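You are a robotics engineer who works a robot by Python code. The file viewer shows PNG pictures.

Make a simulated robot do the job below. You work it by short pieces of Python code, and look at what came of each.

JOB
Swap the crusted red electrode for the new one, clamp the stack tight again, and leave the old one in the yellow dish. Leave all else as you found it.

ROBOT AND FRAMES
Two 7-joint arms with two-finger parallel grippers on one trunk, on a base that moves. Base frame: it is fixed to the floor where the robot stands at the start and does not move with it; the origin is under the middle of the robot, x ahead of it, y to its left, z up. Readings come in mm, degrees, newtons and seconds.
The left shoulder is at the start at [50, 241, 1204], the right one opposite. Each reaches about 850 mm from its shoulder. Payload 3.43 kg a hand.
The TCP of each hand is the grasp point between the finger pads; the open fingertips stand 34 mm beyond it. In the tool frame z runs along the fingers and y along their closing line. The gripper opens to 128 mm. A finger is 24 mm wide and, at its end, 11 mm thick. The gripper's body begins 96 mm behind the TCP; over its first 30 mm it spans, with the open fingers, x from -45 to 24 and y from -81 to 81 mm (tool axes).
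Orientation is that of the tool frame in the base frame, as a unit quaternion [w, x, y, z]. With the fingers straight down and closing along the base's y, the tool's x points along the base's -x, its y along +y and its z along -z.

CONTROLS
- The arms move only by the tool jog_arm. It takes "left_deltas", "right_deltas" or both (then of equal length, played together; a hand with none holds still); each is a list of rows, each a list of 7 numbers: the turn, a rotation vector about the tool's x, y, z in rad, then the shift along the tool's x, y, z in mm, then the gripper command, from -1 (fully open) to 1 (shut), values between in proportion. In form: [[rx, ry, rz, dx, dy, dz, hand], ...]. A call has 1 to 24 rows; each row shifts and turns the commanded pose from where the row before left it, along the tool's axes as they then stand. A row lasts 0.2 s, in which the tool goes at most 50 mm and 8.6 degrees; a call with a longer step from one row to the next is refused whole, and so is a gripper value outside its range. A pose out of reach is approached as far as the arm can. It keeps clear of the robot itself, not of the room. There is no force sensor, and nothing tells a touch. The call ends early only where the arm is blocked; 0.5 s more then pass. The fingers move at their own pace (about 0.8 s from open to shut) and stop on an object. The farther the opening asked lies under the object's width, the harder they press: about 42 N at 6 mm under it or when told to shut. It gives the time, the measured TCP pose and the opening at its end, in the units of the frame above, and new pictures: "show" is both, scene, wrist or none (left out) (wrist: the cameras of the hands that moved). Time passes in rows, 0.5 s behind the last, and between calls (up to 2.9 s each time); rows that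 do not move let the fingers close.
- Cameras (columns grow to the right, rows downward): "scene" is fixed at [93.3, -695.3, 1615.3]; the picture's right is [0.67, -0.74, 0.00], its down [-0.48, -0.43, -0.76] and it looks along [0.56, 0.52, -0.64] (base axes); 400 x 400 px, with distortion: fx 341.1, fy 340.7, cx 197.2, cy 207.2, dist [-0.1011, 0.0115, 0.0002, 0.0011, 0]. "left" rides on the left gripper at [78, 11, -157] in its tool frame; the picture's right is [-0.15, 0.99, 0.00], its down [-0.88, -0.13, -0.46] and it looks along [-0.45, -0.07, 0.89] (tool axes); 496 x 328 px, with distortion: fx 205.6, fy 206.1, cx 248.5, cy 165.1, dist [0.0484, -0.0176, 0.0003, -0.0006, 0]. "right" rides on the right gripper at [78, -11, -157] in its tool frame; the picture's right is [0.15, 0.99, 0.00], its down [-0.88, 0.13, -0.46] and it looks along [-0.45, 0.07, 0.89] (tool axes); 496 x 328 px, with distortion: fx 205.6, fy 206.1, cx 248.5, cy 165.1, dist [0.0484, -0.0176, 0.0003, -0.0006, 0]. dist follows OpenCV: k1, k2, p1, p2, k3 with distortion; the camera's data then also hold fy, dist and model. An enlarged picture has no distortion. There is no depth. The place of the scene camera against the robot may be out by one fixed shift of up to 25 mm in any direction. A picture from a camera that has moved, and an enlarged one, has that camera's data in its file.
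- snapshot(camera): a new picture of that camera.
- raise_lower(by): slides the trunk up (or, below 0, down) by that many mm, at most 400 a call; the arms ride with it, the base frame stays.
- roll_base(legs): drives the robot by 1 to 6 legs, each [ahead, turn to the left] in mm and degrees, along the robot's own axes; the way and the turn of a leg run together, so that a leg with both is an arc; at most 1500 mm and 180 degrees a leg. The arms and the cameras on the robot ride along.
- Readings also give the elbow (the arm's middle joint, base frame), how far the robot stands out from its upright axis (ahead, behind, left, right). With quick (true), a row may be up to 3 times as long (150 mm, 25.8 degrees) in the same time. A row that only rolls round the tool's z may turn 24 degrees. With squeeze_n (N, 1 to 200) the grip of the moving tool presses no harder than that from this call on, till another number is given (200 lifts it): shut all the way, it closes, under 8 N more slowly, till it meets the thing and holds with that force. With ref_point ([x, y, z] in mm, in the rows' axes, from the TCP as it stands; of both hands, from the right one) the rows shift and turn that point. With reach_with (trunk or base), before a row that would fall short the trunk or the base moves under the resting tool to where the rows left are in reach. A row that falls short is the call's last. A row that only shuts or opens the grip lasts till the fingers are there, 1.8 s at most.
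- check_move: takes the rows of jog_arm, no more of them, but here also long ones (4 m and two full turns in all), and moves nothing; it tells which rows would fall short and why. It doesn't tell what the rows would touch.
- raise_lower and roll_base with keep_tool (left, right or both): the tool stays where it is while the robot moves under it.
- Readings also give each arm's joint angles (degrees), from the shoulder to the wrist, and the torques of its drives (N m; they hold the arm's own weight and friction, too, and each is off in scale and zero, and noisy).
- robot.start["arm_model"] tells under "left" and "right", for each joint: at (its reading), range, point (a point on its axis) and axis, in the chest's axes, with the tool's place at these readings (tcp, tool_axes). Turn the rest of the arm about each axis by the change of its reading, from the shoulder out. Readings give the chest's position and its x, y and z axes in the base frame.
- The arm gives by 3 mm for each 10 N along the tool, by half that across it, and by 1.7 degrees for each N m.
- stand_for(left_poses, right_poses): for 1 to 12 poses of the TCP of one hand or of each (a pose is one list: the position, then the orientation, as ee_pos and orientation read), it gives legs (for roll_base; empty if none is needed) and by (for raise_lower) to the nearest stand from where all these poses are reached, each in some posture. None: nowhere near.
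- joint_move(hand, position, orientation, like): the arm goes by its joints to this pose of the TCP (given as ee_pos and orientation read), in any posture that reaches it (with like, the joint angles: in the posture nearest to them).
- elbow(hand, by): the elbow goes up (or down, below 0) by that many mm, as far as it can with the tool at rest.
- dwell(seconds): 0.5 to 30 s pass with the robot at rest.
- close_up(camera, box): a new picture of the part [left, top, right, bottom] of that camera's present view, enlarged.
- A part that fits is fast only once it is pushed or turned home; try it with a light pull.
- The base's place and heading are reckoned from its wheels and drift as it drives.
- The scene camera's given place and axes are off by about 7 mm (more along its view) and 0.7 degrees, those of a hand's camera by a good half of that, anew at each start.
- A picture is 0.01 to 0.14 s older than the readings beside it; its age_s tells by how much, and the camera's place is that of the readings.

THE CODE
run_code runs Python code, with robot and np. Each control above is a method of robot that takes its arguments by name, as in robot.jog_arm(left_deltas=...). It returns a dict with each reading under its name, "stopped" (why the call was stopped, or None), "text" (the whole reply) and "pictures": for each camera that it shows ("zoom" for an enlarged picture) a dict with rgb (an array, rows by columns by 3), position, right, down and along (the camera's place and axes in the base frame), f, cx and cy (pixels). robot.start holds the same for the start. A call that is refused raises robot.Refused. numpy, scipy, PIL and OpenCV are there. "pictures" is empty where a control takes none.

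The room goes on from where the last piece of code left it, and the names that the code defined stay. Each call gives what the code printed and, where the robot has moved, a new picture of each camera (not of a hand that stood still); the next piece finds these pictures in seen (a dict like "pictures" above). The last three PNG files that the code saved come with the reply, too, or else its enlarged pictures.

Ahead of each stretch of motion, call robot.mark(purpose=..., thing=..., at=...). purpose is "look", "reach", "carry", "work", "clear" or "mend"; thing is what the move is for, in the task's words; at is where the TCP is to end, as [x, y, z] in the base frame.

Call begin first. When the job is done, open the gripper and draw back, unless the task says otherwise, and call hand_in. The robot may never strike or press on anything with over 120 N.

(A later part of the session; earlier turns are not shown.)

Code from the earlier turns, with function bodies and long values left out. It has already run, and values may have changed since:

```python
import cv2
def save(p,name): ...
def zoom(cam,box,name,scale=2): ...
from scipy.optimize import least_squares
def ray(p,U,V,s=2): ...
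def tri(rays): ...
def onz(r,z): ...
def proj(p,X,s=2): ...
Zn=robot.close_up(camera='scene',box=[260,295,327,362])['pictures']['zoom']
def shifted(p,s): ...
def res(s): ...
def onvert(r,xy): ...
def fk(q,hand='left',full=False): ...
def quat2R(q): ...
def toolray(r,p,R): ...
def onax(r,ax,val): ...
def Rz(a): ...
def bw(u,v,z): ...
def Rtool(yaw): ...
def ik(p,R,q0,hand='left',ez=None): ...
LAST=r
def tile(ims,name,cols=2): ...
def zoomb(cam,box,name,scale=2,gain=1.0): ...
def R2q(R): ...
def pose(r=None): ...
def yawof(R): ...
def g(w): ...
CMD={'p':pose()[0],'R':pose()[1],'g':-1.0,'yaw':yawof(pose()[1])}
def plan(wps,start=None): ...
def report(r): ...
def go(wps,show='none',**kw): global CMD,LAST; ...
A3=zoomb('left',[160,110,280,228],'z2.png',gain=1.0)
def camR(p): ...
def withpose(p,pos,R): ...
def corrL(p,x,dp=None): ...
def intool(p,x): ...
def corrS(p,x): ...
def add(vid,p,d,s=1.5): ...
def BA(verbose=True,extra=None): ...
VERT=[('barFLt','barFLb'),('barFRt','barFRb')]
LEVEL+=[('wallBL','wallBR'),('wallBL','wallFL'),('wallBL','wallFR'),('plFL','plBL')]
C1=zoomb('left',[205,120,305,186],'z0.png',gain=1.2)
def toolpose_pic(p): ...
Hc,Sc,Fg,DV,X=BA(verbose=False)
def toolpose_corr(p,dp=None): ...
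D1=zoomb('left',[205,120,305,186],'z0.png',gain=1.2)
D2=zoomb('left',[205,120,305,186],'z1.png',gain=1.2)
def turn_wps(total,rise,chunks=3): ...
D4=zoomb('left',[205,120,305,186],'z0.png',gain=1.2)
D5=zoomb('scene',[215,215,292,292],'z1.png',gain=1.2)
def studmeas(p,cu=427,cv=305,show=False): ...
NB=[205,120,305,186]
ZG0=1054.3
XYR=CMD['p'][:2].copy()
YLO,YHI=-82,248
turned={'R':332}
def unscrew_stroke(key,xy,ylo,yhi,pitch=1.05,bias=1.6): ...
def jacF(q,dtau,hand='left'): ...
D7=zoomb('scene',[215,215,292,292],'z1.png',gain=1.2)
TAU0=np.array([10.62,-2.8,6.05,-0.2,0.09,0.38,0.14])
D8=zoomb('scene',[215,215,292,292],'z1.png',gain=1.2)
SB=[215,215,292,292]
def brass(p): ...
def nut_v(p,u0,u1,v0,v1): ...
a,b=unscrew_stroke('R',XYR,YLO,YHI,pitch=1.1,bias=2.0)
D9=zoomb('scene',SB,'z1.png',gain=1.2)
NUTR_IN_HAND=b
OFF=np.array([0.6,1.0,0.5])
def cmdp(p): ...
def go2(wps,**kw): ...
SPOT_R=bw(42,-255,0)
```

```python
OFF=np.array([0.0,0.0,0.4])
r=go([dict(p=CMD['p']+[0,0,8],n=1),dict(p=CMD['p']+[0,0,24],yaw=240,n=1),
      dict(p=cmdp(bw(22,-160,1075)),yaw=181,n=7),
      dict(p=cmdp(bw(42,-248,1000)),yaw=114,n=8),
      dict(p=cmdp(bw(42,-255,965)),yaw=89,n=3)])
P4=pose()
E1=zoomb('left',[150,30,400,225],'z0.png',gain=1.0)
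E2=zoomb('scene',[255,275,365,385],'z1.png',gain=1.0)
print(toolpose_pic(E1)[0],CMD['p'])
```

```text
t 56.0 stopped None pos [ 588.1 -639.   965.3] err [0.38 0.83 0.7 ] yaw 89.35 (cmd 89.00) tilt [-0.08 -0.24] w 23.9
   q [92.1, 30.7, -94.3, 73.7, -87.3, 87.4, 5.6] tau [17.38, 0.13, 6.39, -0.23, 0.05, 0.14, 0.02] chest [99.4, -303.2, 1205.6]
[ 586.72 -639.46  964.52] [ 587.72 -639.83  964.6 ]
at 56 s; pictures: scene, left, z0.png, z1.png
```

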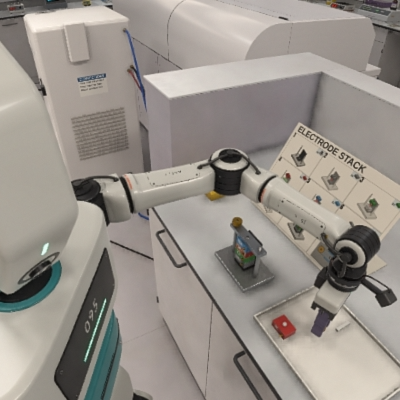

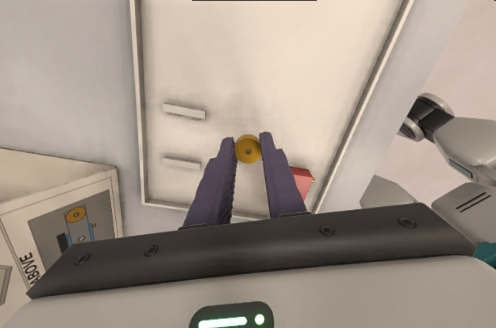

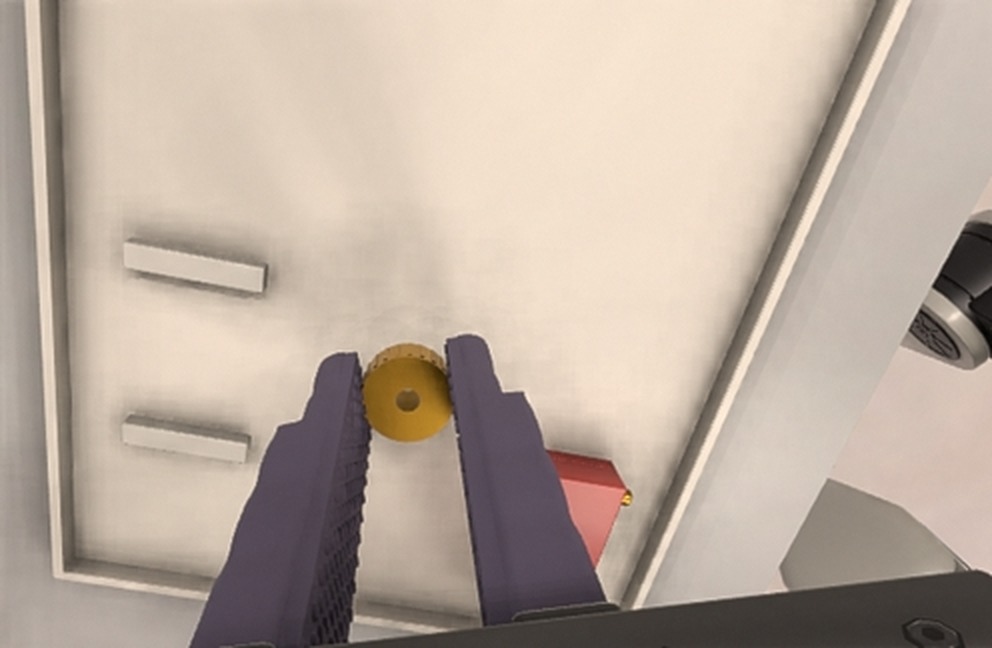

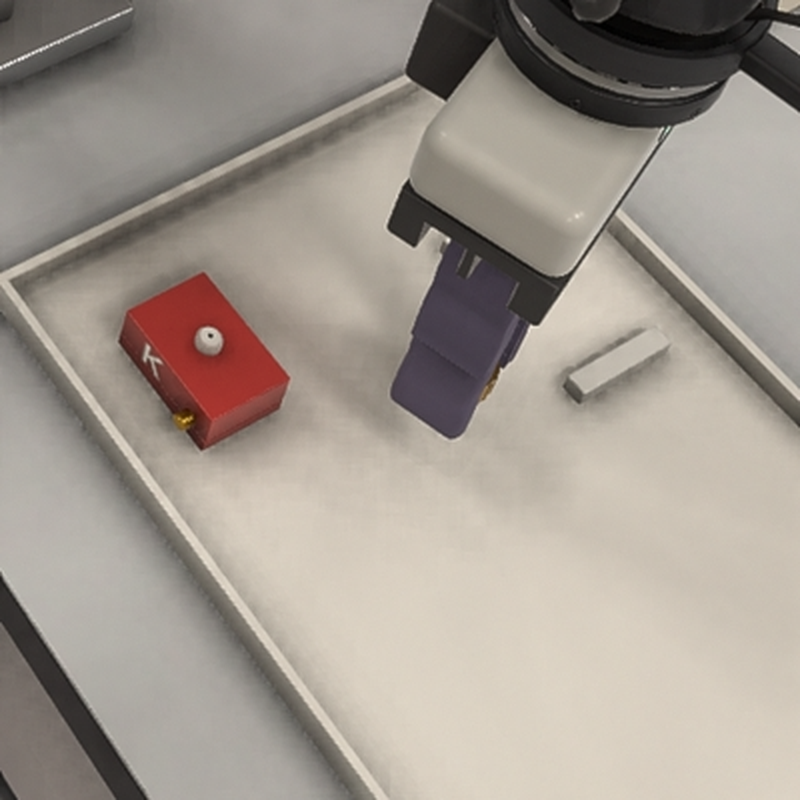

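```python
E3=zoomb('left',[130,95,255,215],'z0.png',gain=0.8)
E4=zoomb('left',[270,155,352,209],'z1.png',gain=1.0)
E5=zoomb('scene',[305,290,372,357],'z2.png',gain=0.8)
```

```text
at 56 s; pictures: z0.png, z1.png, z2.png
```

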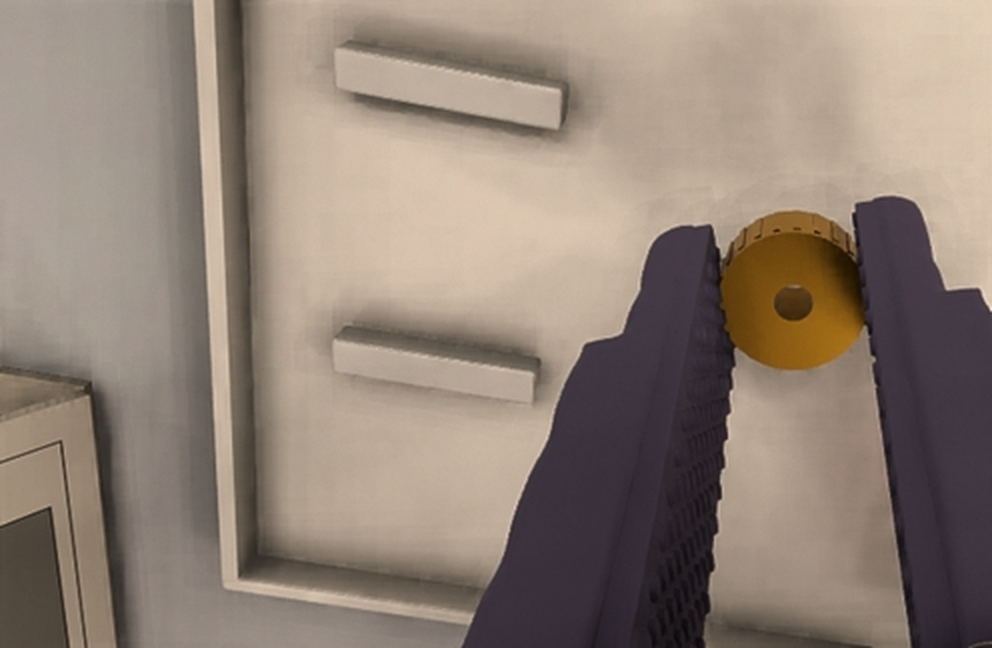

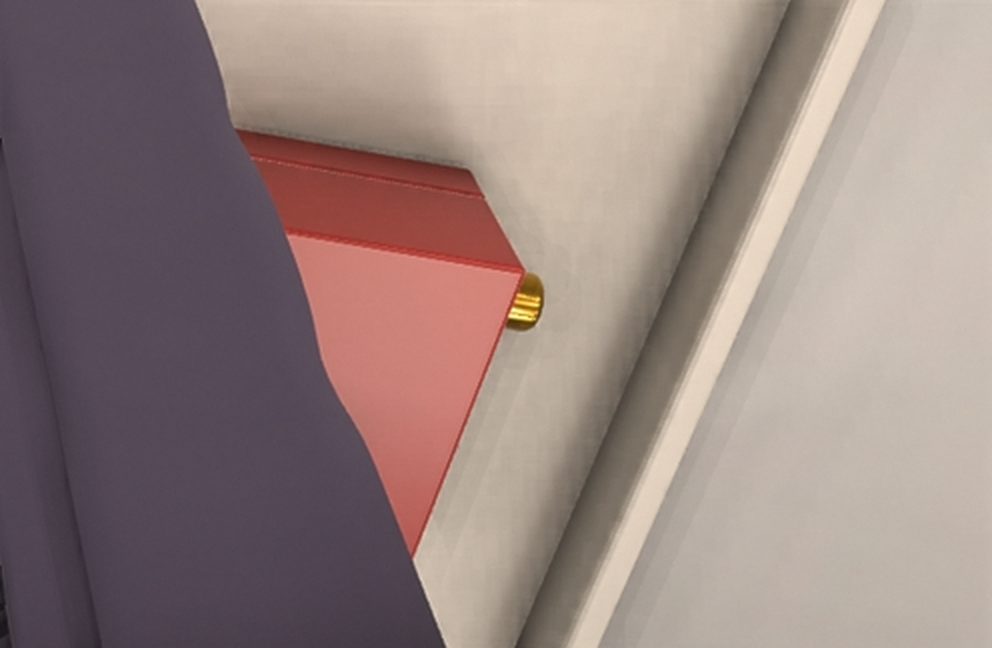

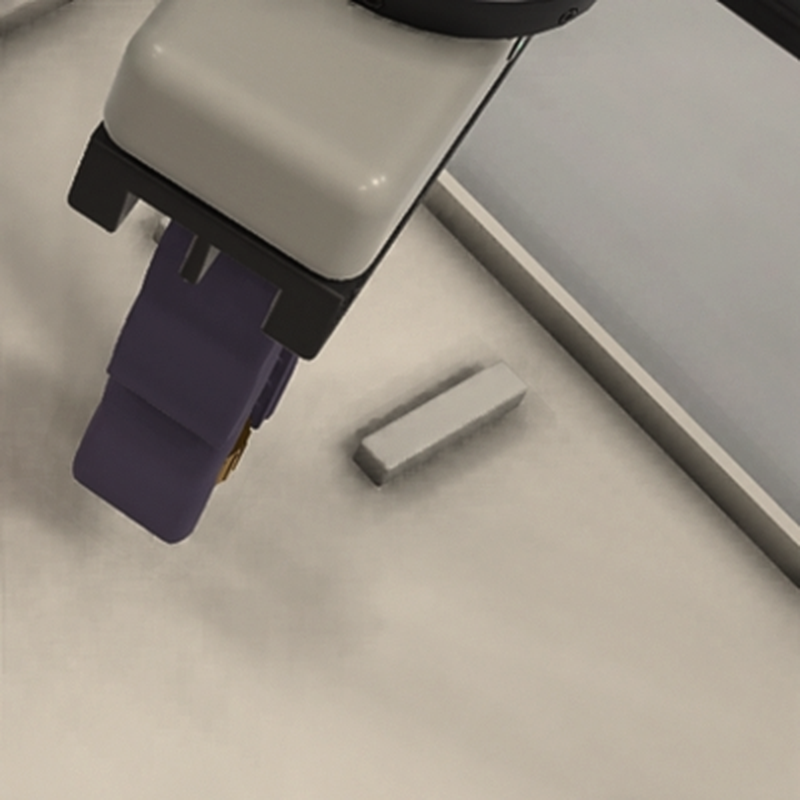

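```python
add('v4',E3,dict(trBL=(224,588),s2FR=(563,92),s2FL=(559,130),s2BR=(335,49),s2BL=(335,88),s2FRb=(569,83),s1FR=(535,372),s1FL=(532,403),s1BR=(333,339),s1BL=(333,372)),2)
add('v4',E4,dict(rFR=(525,270),rFRb=(470,169)),2)
add('S',E5,dict(s2FR=(387,469),s2FL=(361,439),s2BR=(528,388),s2BL=(502,360),s2FRb=(380,487)),2)
add('S',Zn,dict(rFRb=(279,521),s1FR=(703,197),s1FL=(681,171)),2)
add('v1',A3,dict(s1FL=(533,447),s1FR=(520,455),s1BL=(589,525),s1BR=(574,533),s2FL=(406,508),s2FR=(391,517),s2BL=(462,581),s2BR=(447,589)),3)
LEVEL+=[('s2FR',k) for k in ('s2FL','s2BR','s2BL','s1FR','s1FL','s1BR','s1BL')]+[('rFRb','s2FRb')]
VERT+=[('rFR','rFRb'),('s2FR','s2FRb')]
Hc,Sc,Fg,DV,X=BA()
```

```text
hand [ 1.59  0.8   3.89 -0.29 -0.07  0.27] sd [0.39 0.68 1.04 0.15 0.1  0.06] 
scene [-0.76 -4.64  9.07 -0.15 -0.69 -0.39] finger [11.63 -0.14  0.49] rms 0.5387169048548208
v0 [ 0.    0.03 -0.01 -0.    0.01  0.02]
v1 [-0.18 -0.18 -0.29 -0.02  0.07  0.06]
v2 [ 0.74  0.3   0.15  0.01 -0.07  0.  ]
v3 [-0.34 -0.14  0.04 -0.02  0.03 -0.02]
v4 [-0.03  0.01  0.08  0.02  0.01 -0.03]
barBRt [ 628.58 -452.78 1015.92] uv [ 15.42 -65.4 ] sd [0.71 0.56 1.2 ]
barFLb [ 651.19 -322.68 1006.5 ] uv [-8.51 64.47] sd [0.52 0.48 1.23]
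barFLt [ 651.15 -322.72 1015.92] uv [-8.53 64.43] sd [0.52 0.48 1.19]
barFRb [ 605.41 -443.75 1006.47] uv [ -9.44 -64.96] sd [0.36 0.37 1.22]
barFRt [ 605.39 -443.91 1015.94] uv [ -9.4  -65.11] sd [0.33 0.34 1.19]
blkFL [ 632.54 -361.04  914.66] uv [-12.69  22.03] sd [0.59 0.56 1.28]
blkFR [ 617.26 -403.4   914.67] uv [-12.32 -23.01] sd [0.56 0.52 1.28]
hole [ 640.14 -387.74 1015.94] uv [ 3.7  -0.38] sd [0.44 0.39 1.2 ]
naFL [ 632.41 -360.78 1006.61] uv [-12.9   22.23] sd [0.46 0.41 1.3 ]
naFR [ 616.55 -403.49 1006.62] uv [-12.95 -23.34] sd [0.43 0.39 1.29]
nutL [ 658.34 -339.39 1032.01] uv [ 4.   51.29] sd [0.5  0.43 1.24]
nutR [ 621.88 -436.52 1031.97] uv [  3.5  -52.47] sd [0.34 0.37 1.23]
plBL [ 711.8  -335.2   914.64] uv [52.68 73.76] sd [0.76 0.71 1.28]
plBR [ 658.58 -473.46  914.63] uv [ 50.73 -74.37] sd [0.84 0.61 1.28]
plFL [ 619.11 -302.24  914.64] uv [-45.68  72.52] sd [0.71 0.73 1.27]
plFR [ 568.32 -439.5   914.6 ] uv [-45.7  -73.84] sd [0.42 0.45 1.27]
rBL [ 569.39 -557.23  923.07] uv [  -3.85 -183.89] sd [0.59 0.54 1.24]
rBR [ 553.13 -599.5   923.08] uv [  -4.43 -229.17] sd [0.67 0.56 1.24]
rFL [ 538.01 -545.63  923.08] uv [ -37.31 -183.89] sd [0.65 0.6  1.24]
rFR [ 522.57 -588.09  923.08] uv [ -37.06 -229.07] sd [0.42 0.46 1.23]
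rFRb [ 522.58 -588.08  903.83] uv [ -37.05 -229.06] sd [0.43 0.47 1.29]
s1BL [ 686.15 -625.63  910.7 ] uv [ 129.39 -207.53] sd [0.73 0.63 1.36]
s1BR [ 683.57 -632.85  910.69] uv [ 129.47 -215.2 ] sd [0.72 0.62 1.36]
s1FL [ 647.28 -611.6   910.69] uv [  88.06 -207.86] sd [0.61 0.52 1.36]
s1FR [ 644.75 -618.23  910.67] uv [  87.99 -214.96] sd [0.6  0.53 1.36]
s2BL [ 665.15 -681.79  910.7 ] uv [ 129.17 -267.49] sd [0.64 0.53 1.36]
s2BR [ 662.61 -688.57  910.7 ] uv [ 129.15 -274.73] sd [0.64 0.54 1.36]
s2FL [ 626.61 -667.35  910.7 ] uv [  88.02 -267.32] sd [0.56 0.51 1.36]
s2FR [ 624.01 -674.33  910.69] uv [  88.   -274.77] sd [0.52 0.48 1.36]
s2FRb [ 624.03 -674.39  903.83] uv [  88.04 -274.82] sd [0.52 0.48 1.3 ]
tip2 [ 646.52 -447.4  1048.71] uv [ 30.38 -54.13] sd [0.43 0.43 1.27]
tip3 [ 643.03 -446.04 1020.56] uv [ 26.64 -54.05] sd [0.41 0.42 1.28]
trBL [ 728.89 -577.7   913.06] uv [ 152.84 -147.75] sd [0.8  0.64 1.39]
trFL [ 525.1  -501.93  913.06] uv [ -64.57 -147.39] sd [0.63 0.56 1.39]
wallBL [ 675.94 -369.53 1004.17] uv [30.95 29.12] sd [0.61 0.43 1.47]
wallBR [ 655.43 -425.13 1004.17] uv [ 31.02 -30.14] sd [0.42 0.44 1.48]
wallFL [ 667.33 -366.46 1004.17] uv [21.82 29.01] sd [0.59 0.49 1.48]
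wallFR [ 646.82 -422.2  1004.17] uv [ 21.92 -30.38] sd [0.39 0.43 1.48]
at 56 s; pictures: none, as the robot has not moved
```

```python
tau_a=np.array(LAST['left_joint torques'])
r=go([dict(p=np.r_[CMD['p'][:2],948],n=1),dict(p=np.r_[CMD['p'][:2],941.0],n=2)])
print('force',jacF(LAST['left_joint angles'],np.array(LAST['left_joint torques'])-tau_a))
E6=zoomb('left',NB,'z0.png',gain=1.0);E7=zoomb('scene',[285,295,352,362],'z1.png')
print(toolpose_pic(E6)[0])
```

```text
t 56.9 stopped None pos [ 589.2 -638.6  942.4] err [1.48 1.23 1.4 ] yaw 89.35 (cmd 89.00) tilt [-0.16 -0.16] w 23.9
   q [90.0, 30.7, -94.9, 73.4, -88.6, 85.1, 5.4] tau [16.58, 1.06, 5.88, 0.44, 0.02, 0.11, 0.12] chest [99.5, -303.3, 1205.6]
force [-1.63  1.08 -0.6 ]
[ 587.56 -639.21  942.24]
at 57 s; pictures: scene, left, z0.png, z1.png
```

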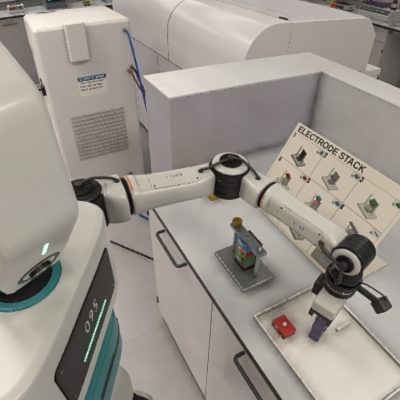

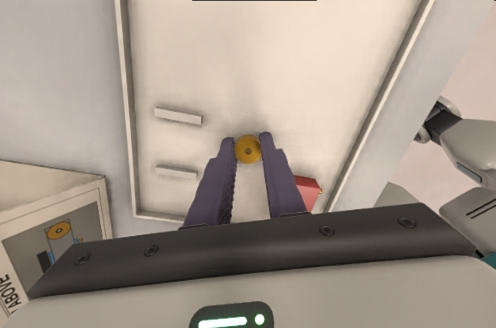

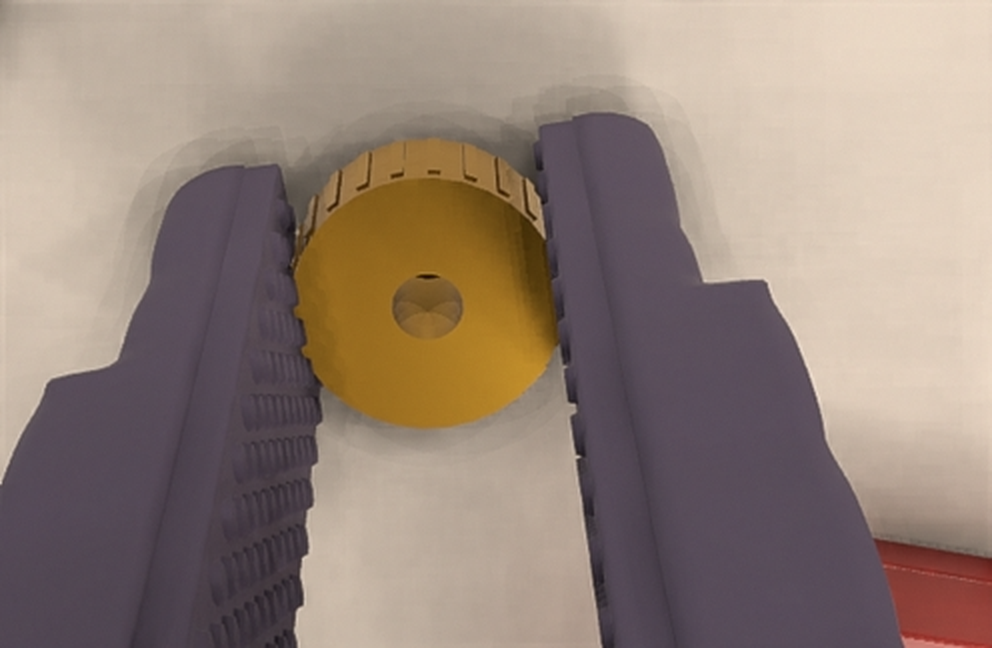

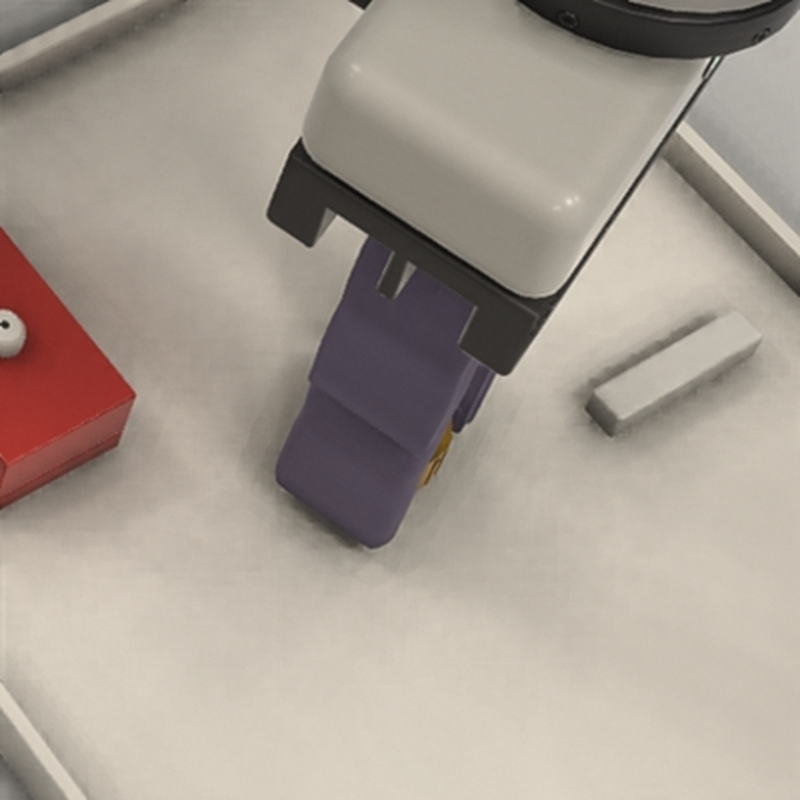

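```python
r=go([dict(p=CMD['p']+[0,0,-1.5],n=1,hold=1)])
print('force',jacF(LAST['left_joint angles'],np.array(LAST['left_joint torques'])-tau_a))
E8=zoomb('left',NB,'z0.png',gain=1.0);E9=robot.close_up(camera='scene',box=[285,295,352,362])['pictures']['zoom']
def shift_of(p,q,box):
    u0,v0,u1,v1=[int(x/2) for x in box]
    A=cv2.cvtColor(np.asarray(p['rgb']).astype(np.uint8),cv2.COLOR_RGB2GRAY).astype(np.float32)
    Bq=cv2.cvtColor(np.asarray(q['rgb']).astype(np.uint8),cv2.COLOR_RGB2GRAY).astype(np.float32)
    m=cv2.matchTemplate(Bq,A[v0:v1,u0:u1],cv2.TM_CCOEFF_NORMED)
    H,Wd=m.shape;yy,xx=np.mgrid[:H,:Wd];m2=np.where((abs(yy-v0)<30)&(abs(xx-u0)<30),m,-1)
    y,x=np.unravel_index(m2.argmax(),m.shape)
    def sub(a,b,c): return 0.5*(a-c)/(a-2*b+c)
    dx=sub(*m[y,x-1:x+2]) if 0<x<Wd-1 else 0;dy=sub(*m[y-1:y+2,x]) if 0<y<H-1 else 0
    return np.array([2*(x+dx-u0),2*(y+dy-v0)]),float(m[y,x])
print('finger shift in scene',shift_of(E7,E9,(260,440,430,570)),'per mm down',proj(corrS(E7,Sc),[588,-639,907])-proj(corrS(E7,Sc),[588,-639,908]))
print(toolpose_pic(E8)[0])
```

```text
t 57.4 stopped None pos [ 589.1 -638.6  942.3] err [1.38 1.23 2.8 ] yaw 89.35 (cmd 89.00) tilt [-0.08 -0.24] w 23.9
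   q [89.9, 30.7, -95.0, 73.4, -88.6, 85.1, 5.4] tau [16.06, -0.37, 5.65, 0.34, 0.08, 0.26, 0.09] chest [99.2, -303.1, 1205.7]
force [-1.05 -0.73 -2.17]
finger shift in scene (array([-0.35,  0.05]), 0.9990707635879517) per mm down [-1.16  2.56]
[ 587.5  -639.23  942.14]
at 57 s; pictures: scene, z0.png
```

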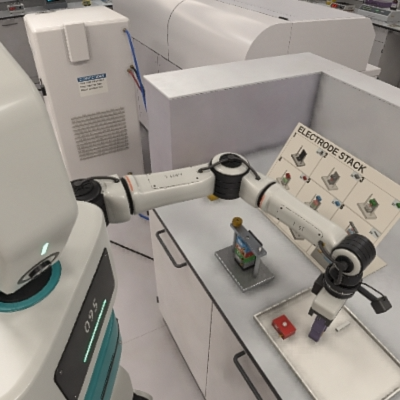

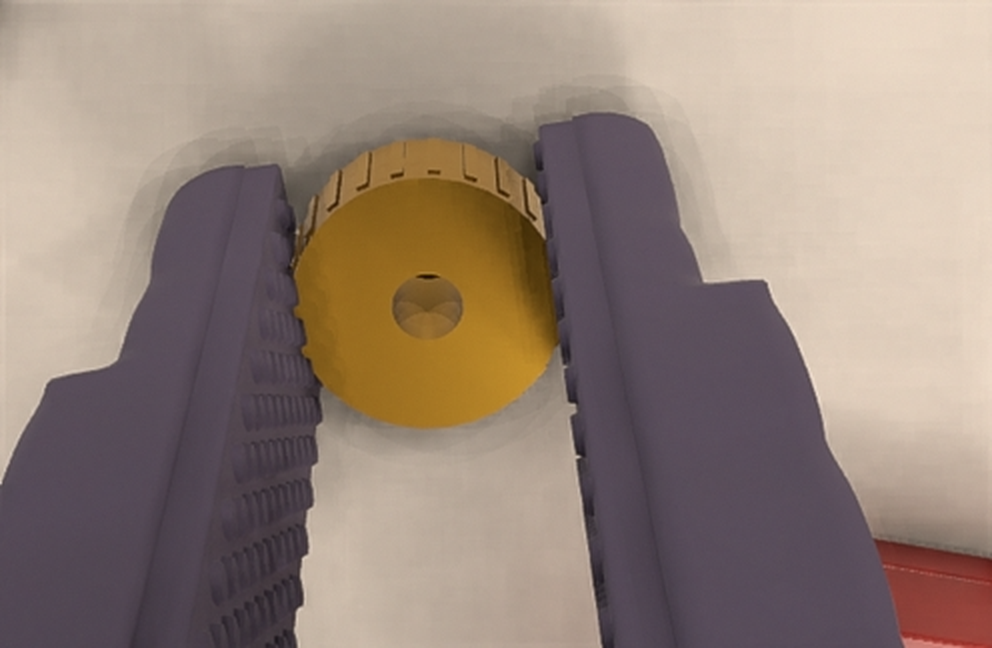

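```python
NUTR_SPOT=CMD['p'][:2].copy();Z_TRAY_NUT=941.8
robot.mark(purpose='clear',thing='right clamp nut',at=[588,-640,975])
r=go([dict(p=np.r_[NUTR_SPOT,941.5],g=g(42),n=1,hold=1),dict(p=np.r_[NUTR_SPOT,972],n=2)])
E10=zoomb('left',[205,100,305,166],'z1.png',gain=1.0)
robot.mark(purpose='reach',thing='left clamp nut',at=[658,-339,1055])
NL=X['nutL'].copy()
r=go([dict(p=cmdp(bw(30,-190,1060)),yaw=48,n=5),dict(p=cmdp(bw(15,-90,1092)),yaw=7,n=5),dict(p=cmdp(np.r_[NL[:2],1090]),yaw=-51,n=7,g=g(40)),
      dict(p=cmdp(np.r_[NL[:2],1068]),yaw=-67,n=2),dict(p=np.r_[NL[:2],1054.3],n=2)])
G1=zoomb('left',NB,'z0.png',gain=1.2);G2=zoomb('scene',[210,200,277,267],'z2.png')
print(toolpose_pic(G1)[0])
```

```text
t 58.6 stopped None pos [ 588.4 -639.1  973.3] err [0.68 0.73 1.3 ] yaw 89.35 (cmd 89.00) tilt [-0.08 -0.24] w 41.9
   q [93.2, 30.8, -94.8, 73.7, -86.5, 87.6, 5.5] tau [17.7, -0.31, 6.61, -0.46, 0.09, 0.28, 0.01] chest [99.1, -304.3, 1206.3]
t 63.3 stopped None pos [ 658.3 -336.4 1054.4] err [-0.04  2.99  0.1 ] yaw -67.00 (cmd -67.00) tilt [0.16 0.03] w 39.7
   q [99.6, 85.0, -83.2, 112.3, -83.0, 104.8, -165.3] tau [7.77, -1.5, 6.05, -0.21, 0.09, 0.24, 0.15] chest [100.3, -303.3, 1203.1]
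[ 659.28 -338.37 1054.61]
at 63 s; pictures: scene, left, z1.png, z0.png, z2.png
```

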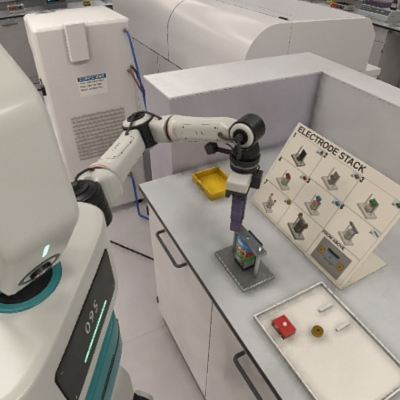

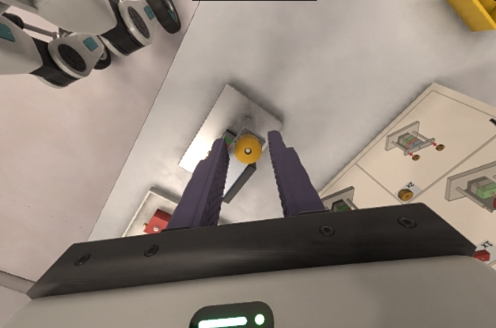

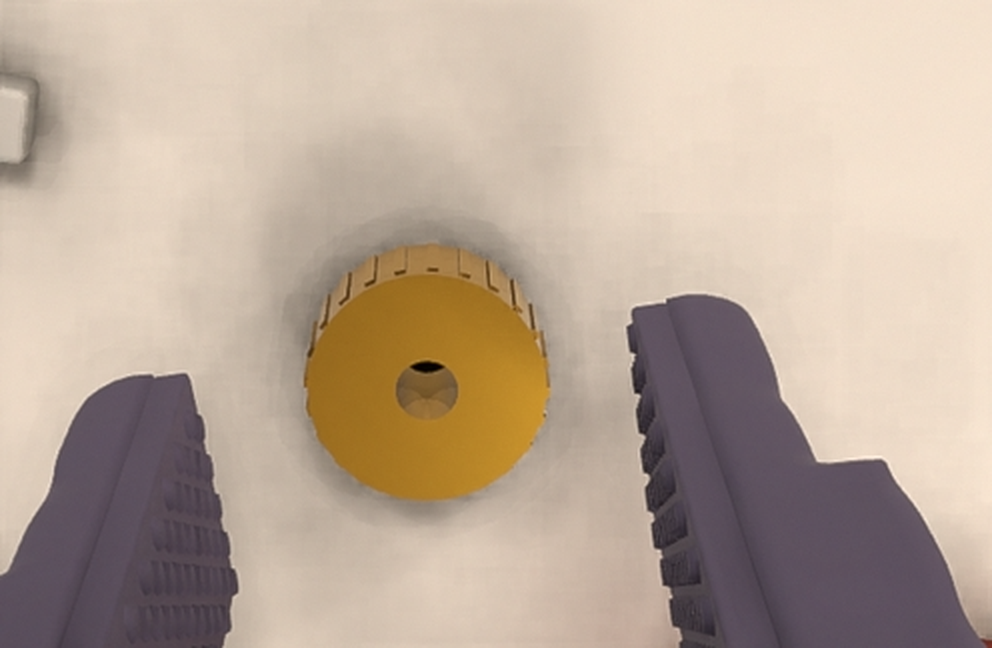

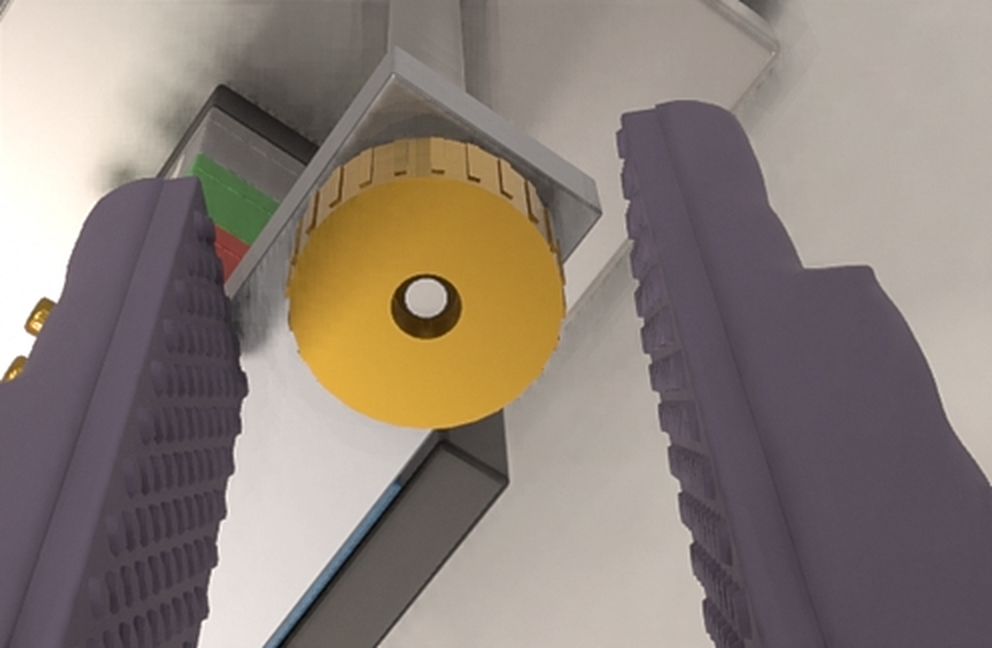

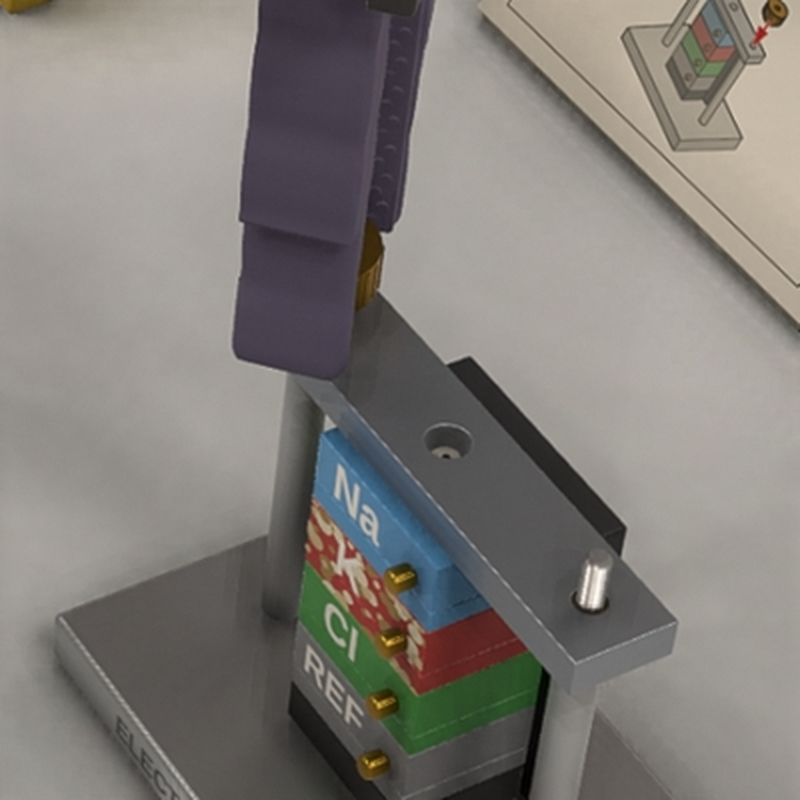

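```python
robot.mark(purpose='work',thing='left clamp nut: unscrew',at=[658,-339,1059])
XYL=CMD['p'][:2].copy();YLO_L,YHI_L=-67,263
go([dict(g=1.0,n=1,hold=1),dict(yaw=YLO_L+16,n=2),dict(yaw=YHI_L,p=np.r_[XYL,ZG0+0.92],astep=23.5)])
turned['L']=330
TAU0L=np.array(LAST['left_joint torques'])
SBL=[210,200,277,267]
GL=[robot.close_up(camera='scene',box=SBL)['pictures']['zoom']]
for k in range(3):
    assert not LAST['stopped']
    a,b=unscrew_stroke('L',XYL,YLO_L,YHI_L,pitch=1.0,bias=0 if k<2 else 1.8)
    GL.append(zoomb('scene',SBL,'z1.png'))
    print('force',jacF(LAST['left_joint angles'],np.array(LAST['left_joint torques'])-TAU0L))
print([nut_v(p,356,384,180,330) for p in GL])
```

```text
t 68.0 stopped None pos [ 659.2 -338.3 1055.3] err [0.86 1.09 0.08] yaw -96.97 (cmd 263.00) tilt [ 0.16 -0.01] w 24.6
   q [99.0, 85.1, -82.8, 112.4, -83.1, 104.6, 164.7] tau [8.49, -2.06, 7.07, -0.39, -0.03, 0.18, 0.11] chest [98.4, -304.2, 1205.7]
t 73.1 stopped None pos [ 657.8 -337.9 1056.9] err [-0.54  1.49  1.68] yaw -67.00 (cmd -67.00) tilt [0.13 0.19] w 23.9
   q [90.7, 84.7, -74.2, 112.3, -83.7, 105.4, -165.3] tau [7.82, -0.02, 5.95, -0.22, 0.25, 0.14, 0.07] chest [99.3, -304.4, 1206.8]
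t 76.6 stopped None pos [ 659.  -338.1 1057.6] err [0.66 1.29 1.47] yaw -96.97 (cmd 263.00) tilt [ 0.24 -0.1 ] w 23.9
   q [90.7, 85.0, -74.0, 112.5, -83.6, 105.2, 164.9] tau [8.29, -0.12, 7.01, -0.17, -0.03, 0.36, 0.05] chest [99.4, -304.5, 1206.8]
turned 660 stud (np.float64(426.4), np.float64(285.5), 'bottom', np.float64(303.5), 'n', 301) (np.float64(426.2), np.float64(281.7), 'bottom', np.float64(295.5), 'n', 246)
force [-3.32  2.32  1.18]
t 81.7 stopped None pos [ 659.1 -338.  1058. ] err [0.76 1.39 1.87] yaw -67.00 (cmd -67.00) tilt [ 0.1  -0.06] w 24.1
   q [84.6, 84.8, -67.5, 112.2, -83.8, 105.9, -165.4] tau [8.18, 1.8, 6.18, -0.08, -0.08, 0.19, 0.17] chest [99.2, -304.4, 1206.8]
t 85.8 stopped None pos [ 658.9 -338.9 1057.9] err [0.56 0.49 0.85] yaw -96.65 (cmd 263.00) tilt [-0.08  0.09] w 24.1
   q [86.3, 84.6, -69.4, 112.3, -83.8, 105.9, 165.2] tau [10.21, 1.97, 7.7, 0.06, -0.07, 0.27, 0.09] chest [99.6, -303.8, 1207.9]
turned 990 stud (np.float64(428.8), np.float64(280.1), 'bottom', np.float64(297.5), 'n', 209) (np.float64(427.0), np.float64(275.5), 'bottom', np.float64(283.5), 'n', 136)
force [-6.3   4.6   7.09]
t 91.6 stopped None pos [ 658.1 -338.  1059.5] err [-0.24  1.39  2.45] yaw -66.74 (cmd -67.00) tilt [-0.1   0.06] w 24.5
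   q [90.6, 84.7, -73.5, 111.9, -83.2, 105.9, -165.0] tau [7.89, 0.05, 6.05, 0.17, 0.33, 0.16, 0.06] chest [99.1, -303.9, 1206.4]
t 95.1 stopped None pos [ 658.8 -338.5 1060.5] err [0.46 0.89 0.73] yaw -96.81 (cmd 263.00) tilt [-0.16  0.01] w 24.5
   q [80.1, 84.4, -62.7, 112.2, -84.1, 106.6, 165.1] tau [9.08, 1.14, 7.26, 0.28, 0.42, 0.02, 0.17] chest [100.8, -302.7, 1208.9]
turned 1320 stud (np.float64(432.6), np.float64(272.0), 'bottom', np.float64(283.5), 'n', 102) (np.float64(428.4), np.float64(266.7), 'bottom', np.float64(269.5), 'n', 28)
force [-5.69  2.53  4.23]
[258.05, 255.77, 252.27, 248.46]
at 95 s; pictures: scene, left, z0.png, z1.png
```

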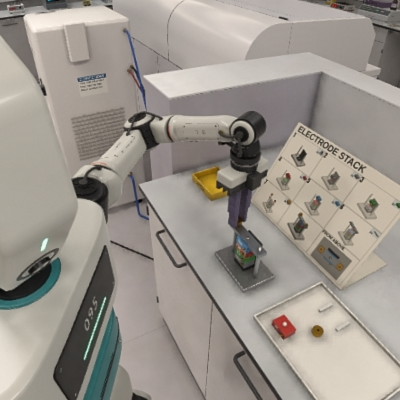

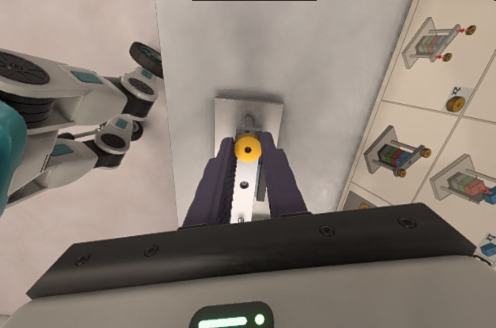

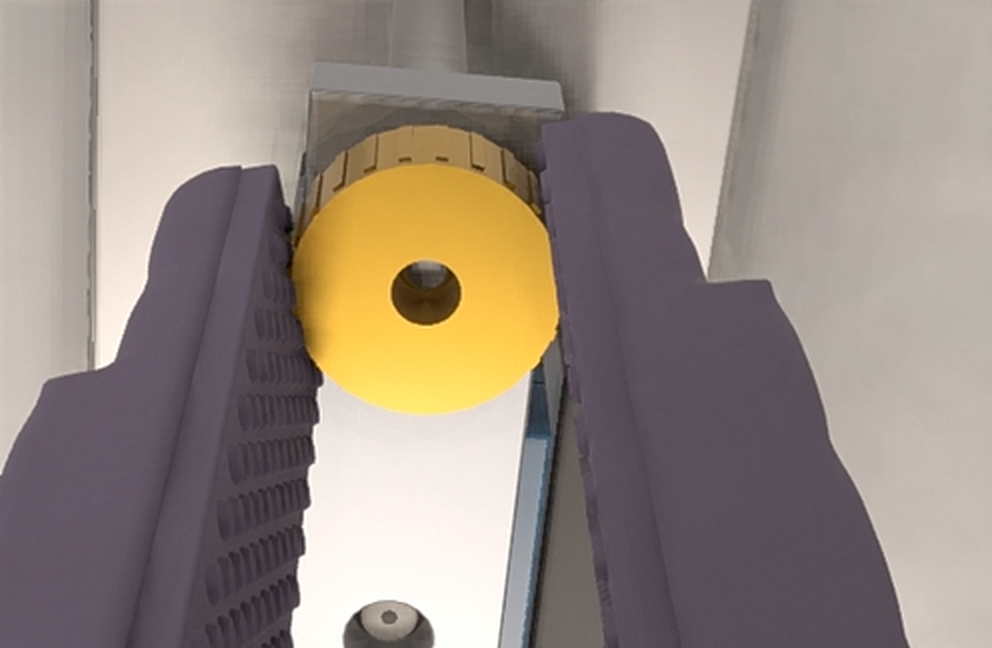

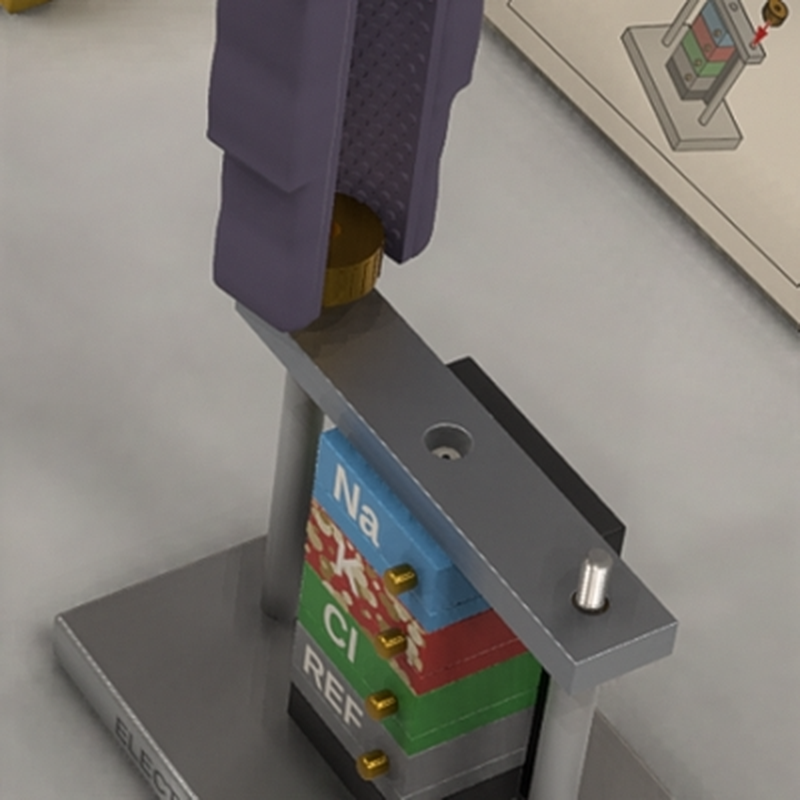

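```python
from scipy.ndimage import map_coordinates,gaussian_filter
def edge_pts(p,cam,pts3,nrm3,rng=6,sig=0.8,minmag=4):
    """for model points (3D, in cam's frame) find the strongest colour edge along the projected normal; 2x pixel coords"""
    img=gaussian_filter(np.asarray(p['rgb']).astype(float),(sig,sig,0))
    uv=proj(cam,pts3,s=1);n=proj(cam,pts3+0.1*nrm3,s=1)-uv;n/=np.linalg.norm(n,axis=1)[:,None]
    ts=np.arange(-rng,rng+.01,.25);out=[];ok=[]
    for a,b in zip(uv,n):
        q=a+ts[:,None]*b
        if q[:,0].min()<1 or q[:,1].min()<1 or q[:,0].max()>img.shape[1]-2 or q[:,1].max()>img.shape[0]-2:
            out.append(a);ok.append(False);continue
        pr=np.stack([map_coordinates(img[...,c],[q[:,1],q[:,0]],order=1) for c in range(3)],1)
        gm=np.linalg.norm(np.gradient(pr,.25,axis=0),axis=1);gm=gaussian_filter(gm,1.5);k=gm.argmax()
        out.append(q[k]);ok.append(gm[k]>minmag and 0<k<len(ts)-1)
    return (np.array(out)+.5)*2-.5,np.array(ok)
def fit_nut(p,c0=None,uv0=None,Rn=13.0):
    cam=intool(p,Hc)
    c=np.array(c0,float) if c0 is not None else onax(ray(cam,*uv0),2,23)
    th=np.radians(np.r_[np.arange(-50,51,4),np.arange(130,231,4)]);d=np.c_[np.cos(th),np.sin(th),0*th]
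    th2=np.radians(np.arange(70,291,8));d2=np.c_[np.cos(th2),np.sin(th2),0*th2]
    for it in range(3):
        e,ok=edge_pts(p,cam,c+Rn*d,d,rng=5 if it==0 else 2.5)
        e2,ok2=edge_pts(p,cam,c+3.3*d2,d2,rng=4 if it==0 else 2.5)
        rs=[ray(cam,*x) for x in e[ok]];rs2=[ray(cam,*x) for x in e2[ok2]]
        f=lambda x:[np.linalg.norm(onax(r,2,x[2])[:2]-x[:2])-Rn for r in rs]+[np.linalg.norm(onax(r,2,x[2])[:2]-x[:2])-x[3] for r in rs2]
        s=least_squares(f,np.r_[c,3.3],loss='soft_l1',f_scale=0.05);c=s.x[:3]
    return s.x,float(np.median(np.abs(s.fun)))
for nm,p,uv in [('C1',C1,(433,302)),('D1',D1,(427,308)),('D2',D2,(427,308)),('R last',NUTR_IN_HAND,(427,306)),('E6',E6,(427,306)),('G1',G1,(426,306)),('a',a,(426,292)),('b',b,(426,292))]:
    print(nm,fit_nut(p,uv0=uv))
```

```text
C1 (array([-0.7 ,  0.52, 23.9 ,  3.35]), 0.0022055904237934243)
D1 (array([-1.31, -0.12, 24.01,  3.34]), 0.005276928902139488)
D2 (array([-1.2 , -0.09, 23.81,  3.36]), 0.01616664240649457)
R last (array([-1.23, -0.1 , 24.22,  3.35]), 0.0064126044229135815)
E6 (array([-1.38, -0.12, 24.49,  3.41]), 0.024072753325338425)
G1 (array([-0.81, -0.15, 23.27,  3.37]), 0.0353230939721656)
a (array([-0.27, -0.09, 25.29,  3.36]), 0.04241672130779839)
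b (array([-0.32, -0.11, 25.47,  3.37]), 0.030669948609681086)
at 95 s; pictures: none, as the robot has not moved
```

```python
ZG0=1053.1
a,b=unscrew_stroke('L',XYL,YLO_L,YHI_L,pitch=1.0,bias=2.2)
GL.append(zoomb('scene',SBL,'z1.png'))
print('force',jacF(LAST['left_joint angles'],np.array(LAST['left_joint torques'])-TAU0L))
print([nut_v(p,356,384,170,330) for p in GL]);print(fit_nut(b,uv0=(427,300)))
```

```text
t 100.0 stopped None pos [ 659.3 -337.9 1059.3] err [0.96 1.49 2.53] yaw -67.00 (cmd -67.00) tilt [ 0.1  -0.06] w 24.8
   q [67.7, 83.9, -50.5, 112.6, -85.5, 107.0, -165.0] tau [8.1, 4.63, 5.95, 0.45, 0.39, 0.05, 0.14] chest [99.8, -304.2, 1212.7]
t 103.5 stopped None pos [ 657.9 -339.1 1062.4] err [-0.44  0.29  2.52] yaw -96.65 (cmd 263.00) tilt [ 0.16 -0.01] w 24.8
   q [63.5, 83.7, -45.9, 112.9, -85.8, 107.3, 165.5] tau [8.2, 6.36, 6.22, -0.07, 0.1, 0.31, 0.11] chest [99.3, -304.0, 1217.4]
turned 1650 stud (np.float64(438.8), np.float64(272.2), 'bottom', np.float64(277.5), 'n', 15) None
force [-11.9   10.35   5.04]
[258.05, 255.77, 252.27, 248.46, 238.39]
(array([-0.17, -0.08, 24.03,  3.38]), 0.02918075974045098)
at 103 s; pictures: scene, z0.png, z1.png
```

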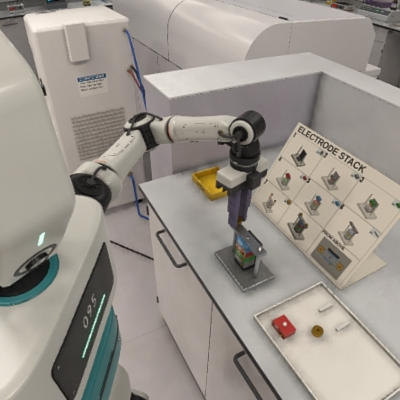

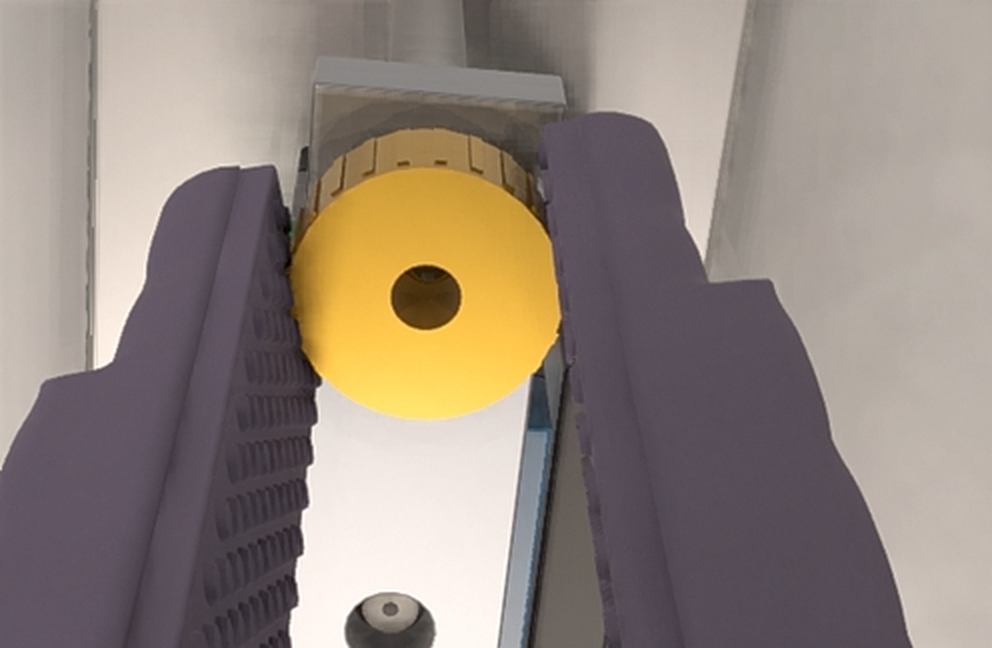

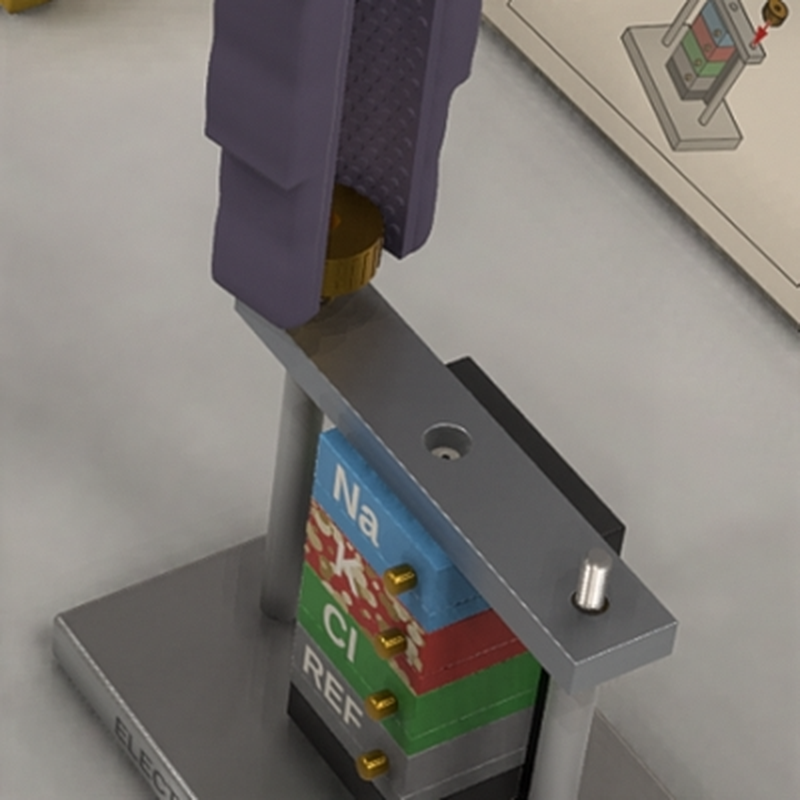

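```python
print(toolpose_pic(b)[0],CMD['p'],LAST['left_elbow'])
NUTL_IN_HAND=b
def report(r):
    p,R=pose(r);tl=np.degrees(R[:2,2])
    print('t',r['t'],'stopped',r['stopped'],'pos',p,'err',p-CMD['p'],'yaw %.2f (cmd %.2f)'%(yawof(R),CMD['yaw']),'tilt',tl,'w',r['left_width'])
    print('   q',r['left_joint angles'],'tau',r['left_joint torques'],'chest z',r['chest position'][2],'elbow',r['left_elbow'])
SPOT_L=bw(42,-192,0)
robot.mark(purpose='carry',thing='left clamp nut to the tray',at=[SPOT_L[0],SPOT_L[1],942])
r=go([dict(p=CMD['p']+[0,0,8],n=1),dict(p=CMD['p']+[0,0,26],yaw=255,n=1),
      dict(p=bw(20,-95,1086),yaw=188,n=8),
      dict(p=bw(38,-175,1040),yaw=146,n=5),
      dict(p=bw(42,-192,975),yaw=113,n=4),dict(p=bw(42,-192,949),yaw=97,n=2)])
H1=zoomb('left',[150,60,400,225],'z0.png',gain=1.0)
print(toolpose_pic(H1)[0],CMD['p'])
```

```text
[ 657.71 -338.96 1062.12] [ 658.34 -339.39 1059.88] [596.1, -57.9, 1205.6]
t 108.0 stopped None pos [ 610.9 -579.9  952.5] err [1.32 0.85 3.5 ] yaw 97.22 (cmd 97.00) tilt [ 0.02 -0.32] w 24.8
   q [83.3, 42.3, -83.2, 85.4, -95.2, 91.6, 13.4] tau [16.44, 1.94, 6.49, 0.82, 0.0, 0.15, 0.15] chest z 1205.4 elbow [621.8, -279.9, 1176.6]
[ 608.38 -581.57  951.23] [ 609.58 -580.75  949.  ]
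at 108 s; pictures: scene, left, z0.png
```

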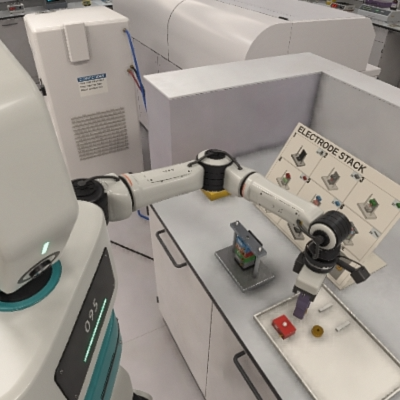

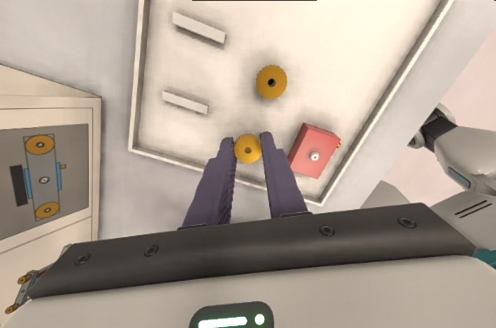

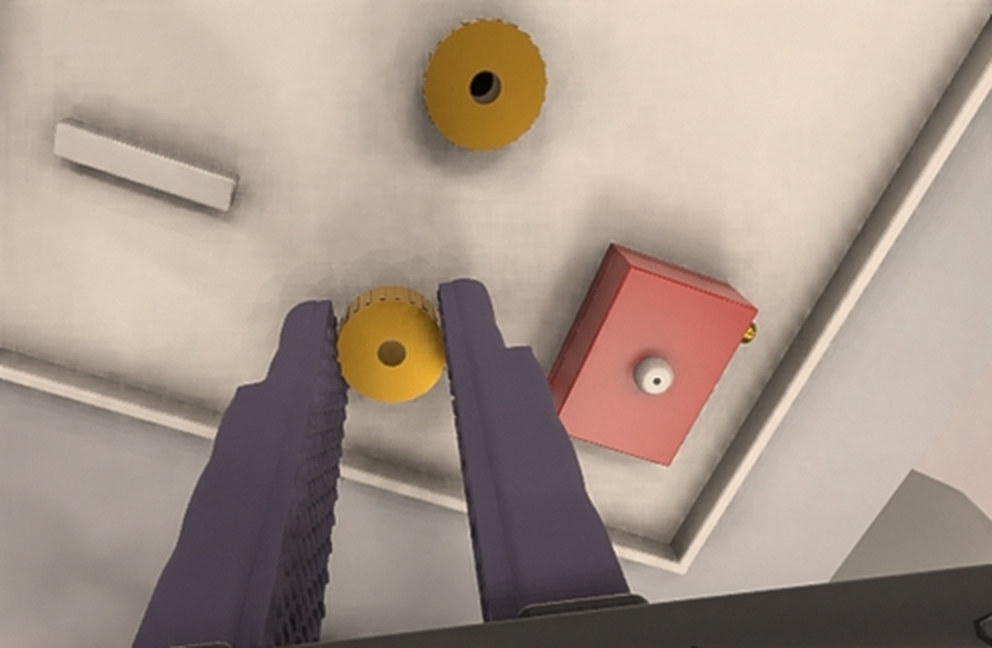

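```python
H2=zoomb('left',[270,115,370,181],'z1.png',gain=1.0)
OFF=np.array([-0.8,-0.1,2.2])
tau_a=np.array(LAST['left_joint torques'])
r=go([dict(p=np.r_[CMD['p'][:2],938.6],n=2)])
H3=zoomb('left',NB,'z0.png')
print('force',jacF(LAST['left_joint angles'],np.array(LAST['left_joint torques'])-tau_a),toolpose_pic(H3)[0])
```

```text
t 108.7 stopped None pos [ 609.4 -579.5  942.8] err [-0.18  1.25  4.2 ] yaw 97.38 (cmd 97.00) tilt [ 0.18 -0.31] w 24.8
   q [82.3, 42.3, -83.6, 85.5, -95.9, 90.6, 13.8] tau [15.31, 0.95, 6.12, 1.16, 0.14, 0.08, 0.13] chest z 1205.4 elbow [621.2, -277.3, 1173.8]
force [-0.06 -1.74 -2.22] [ 608.22 -580.02  941.26]
at 109 s; pictures: scene, left, z1.png, z0.png
```

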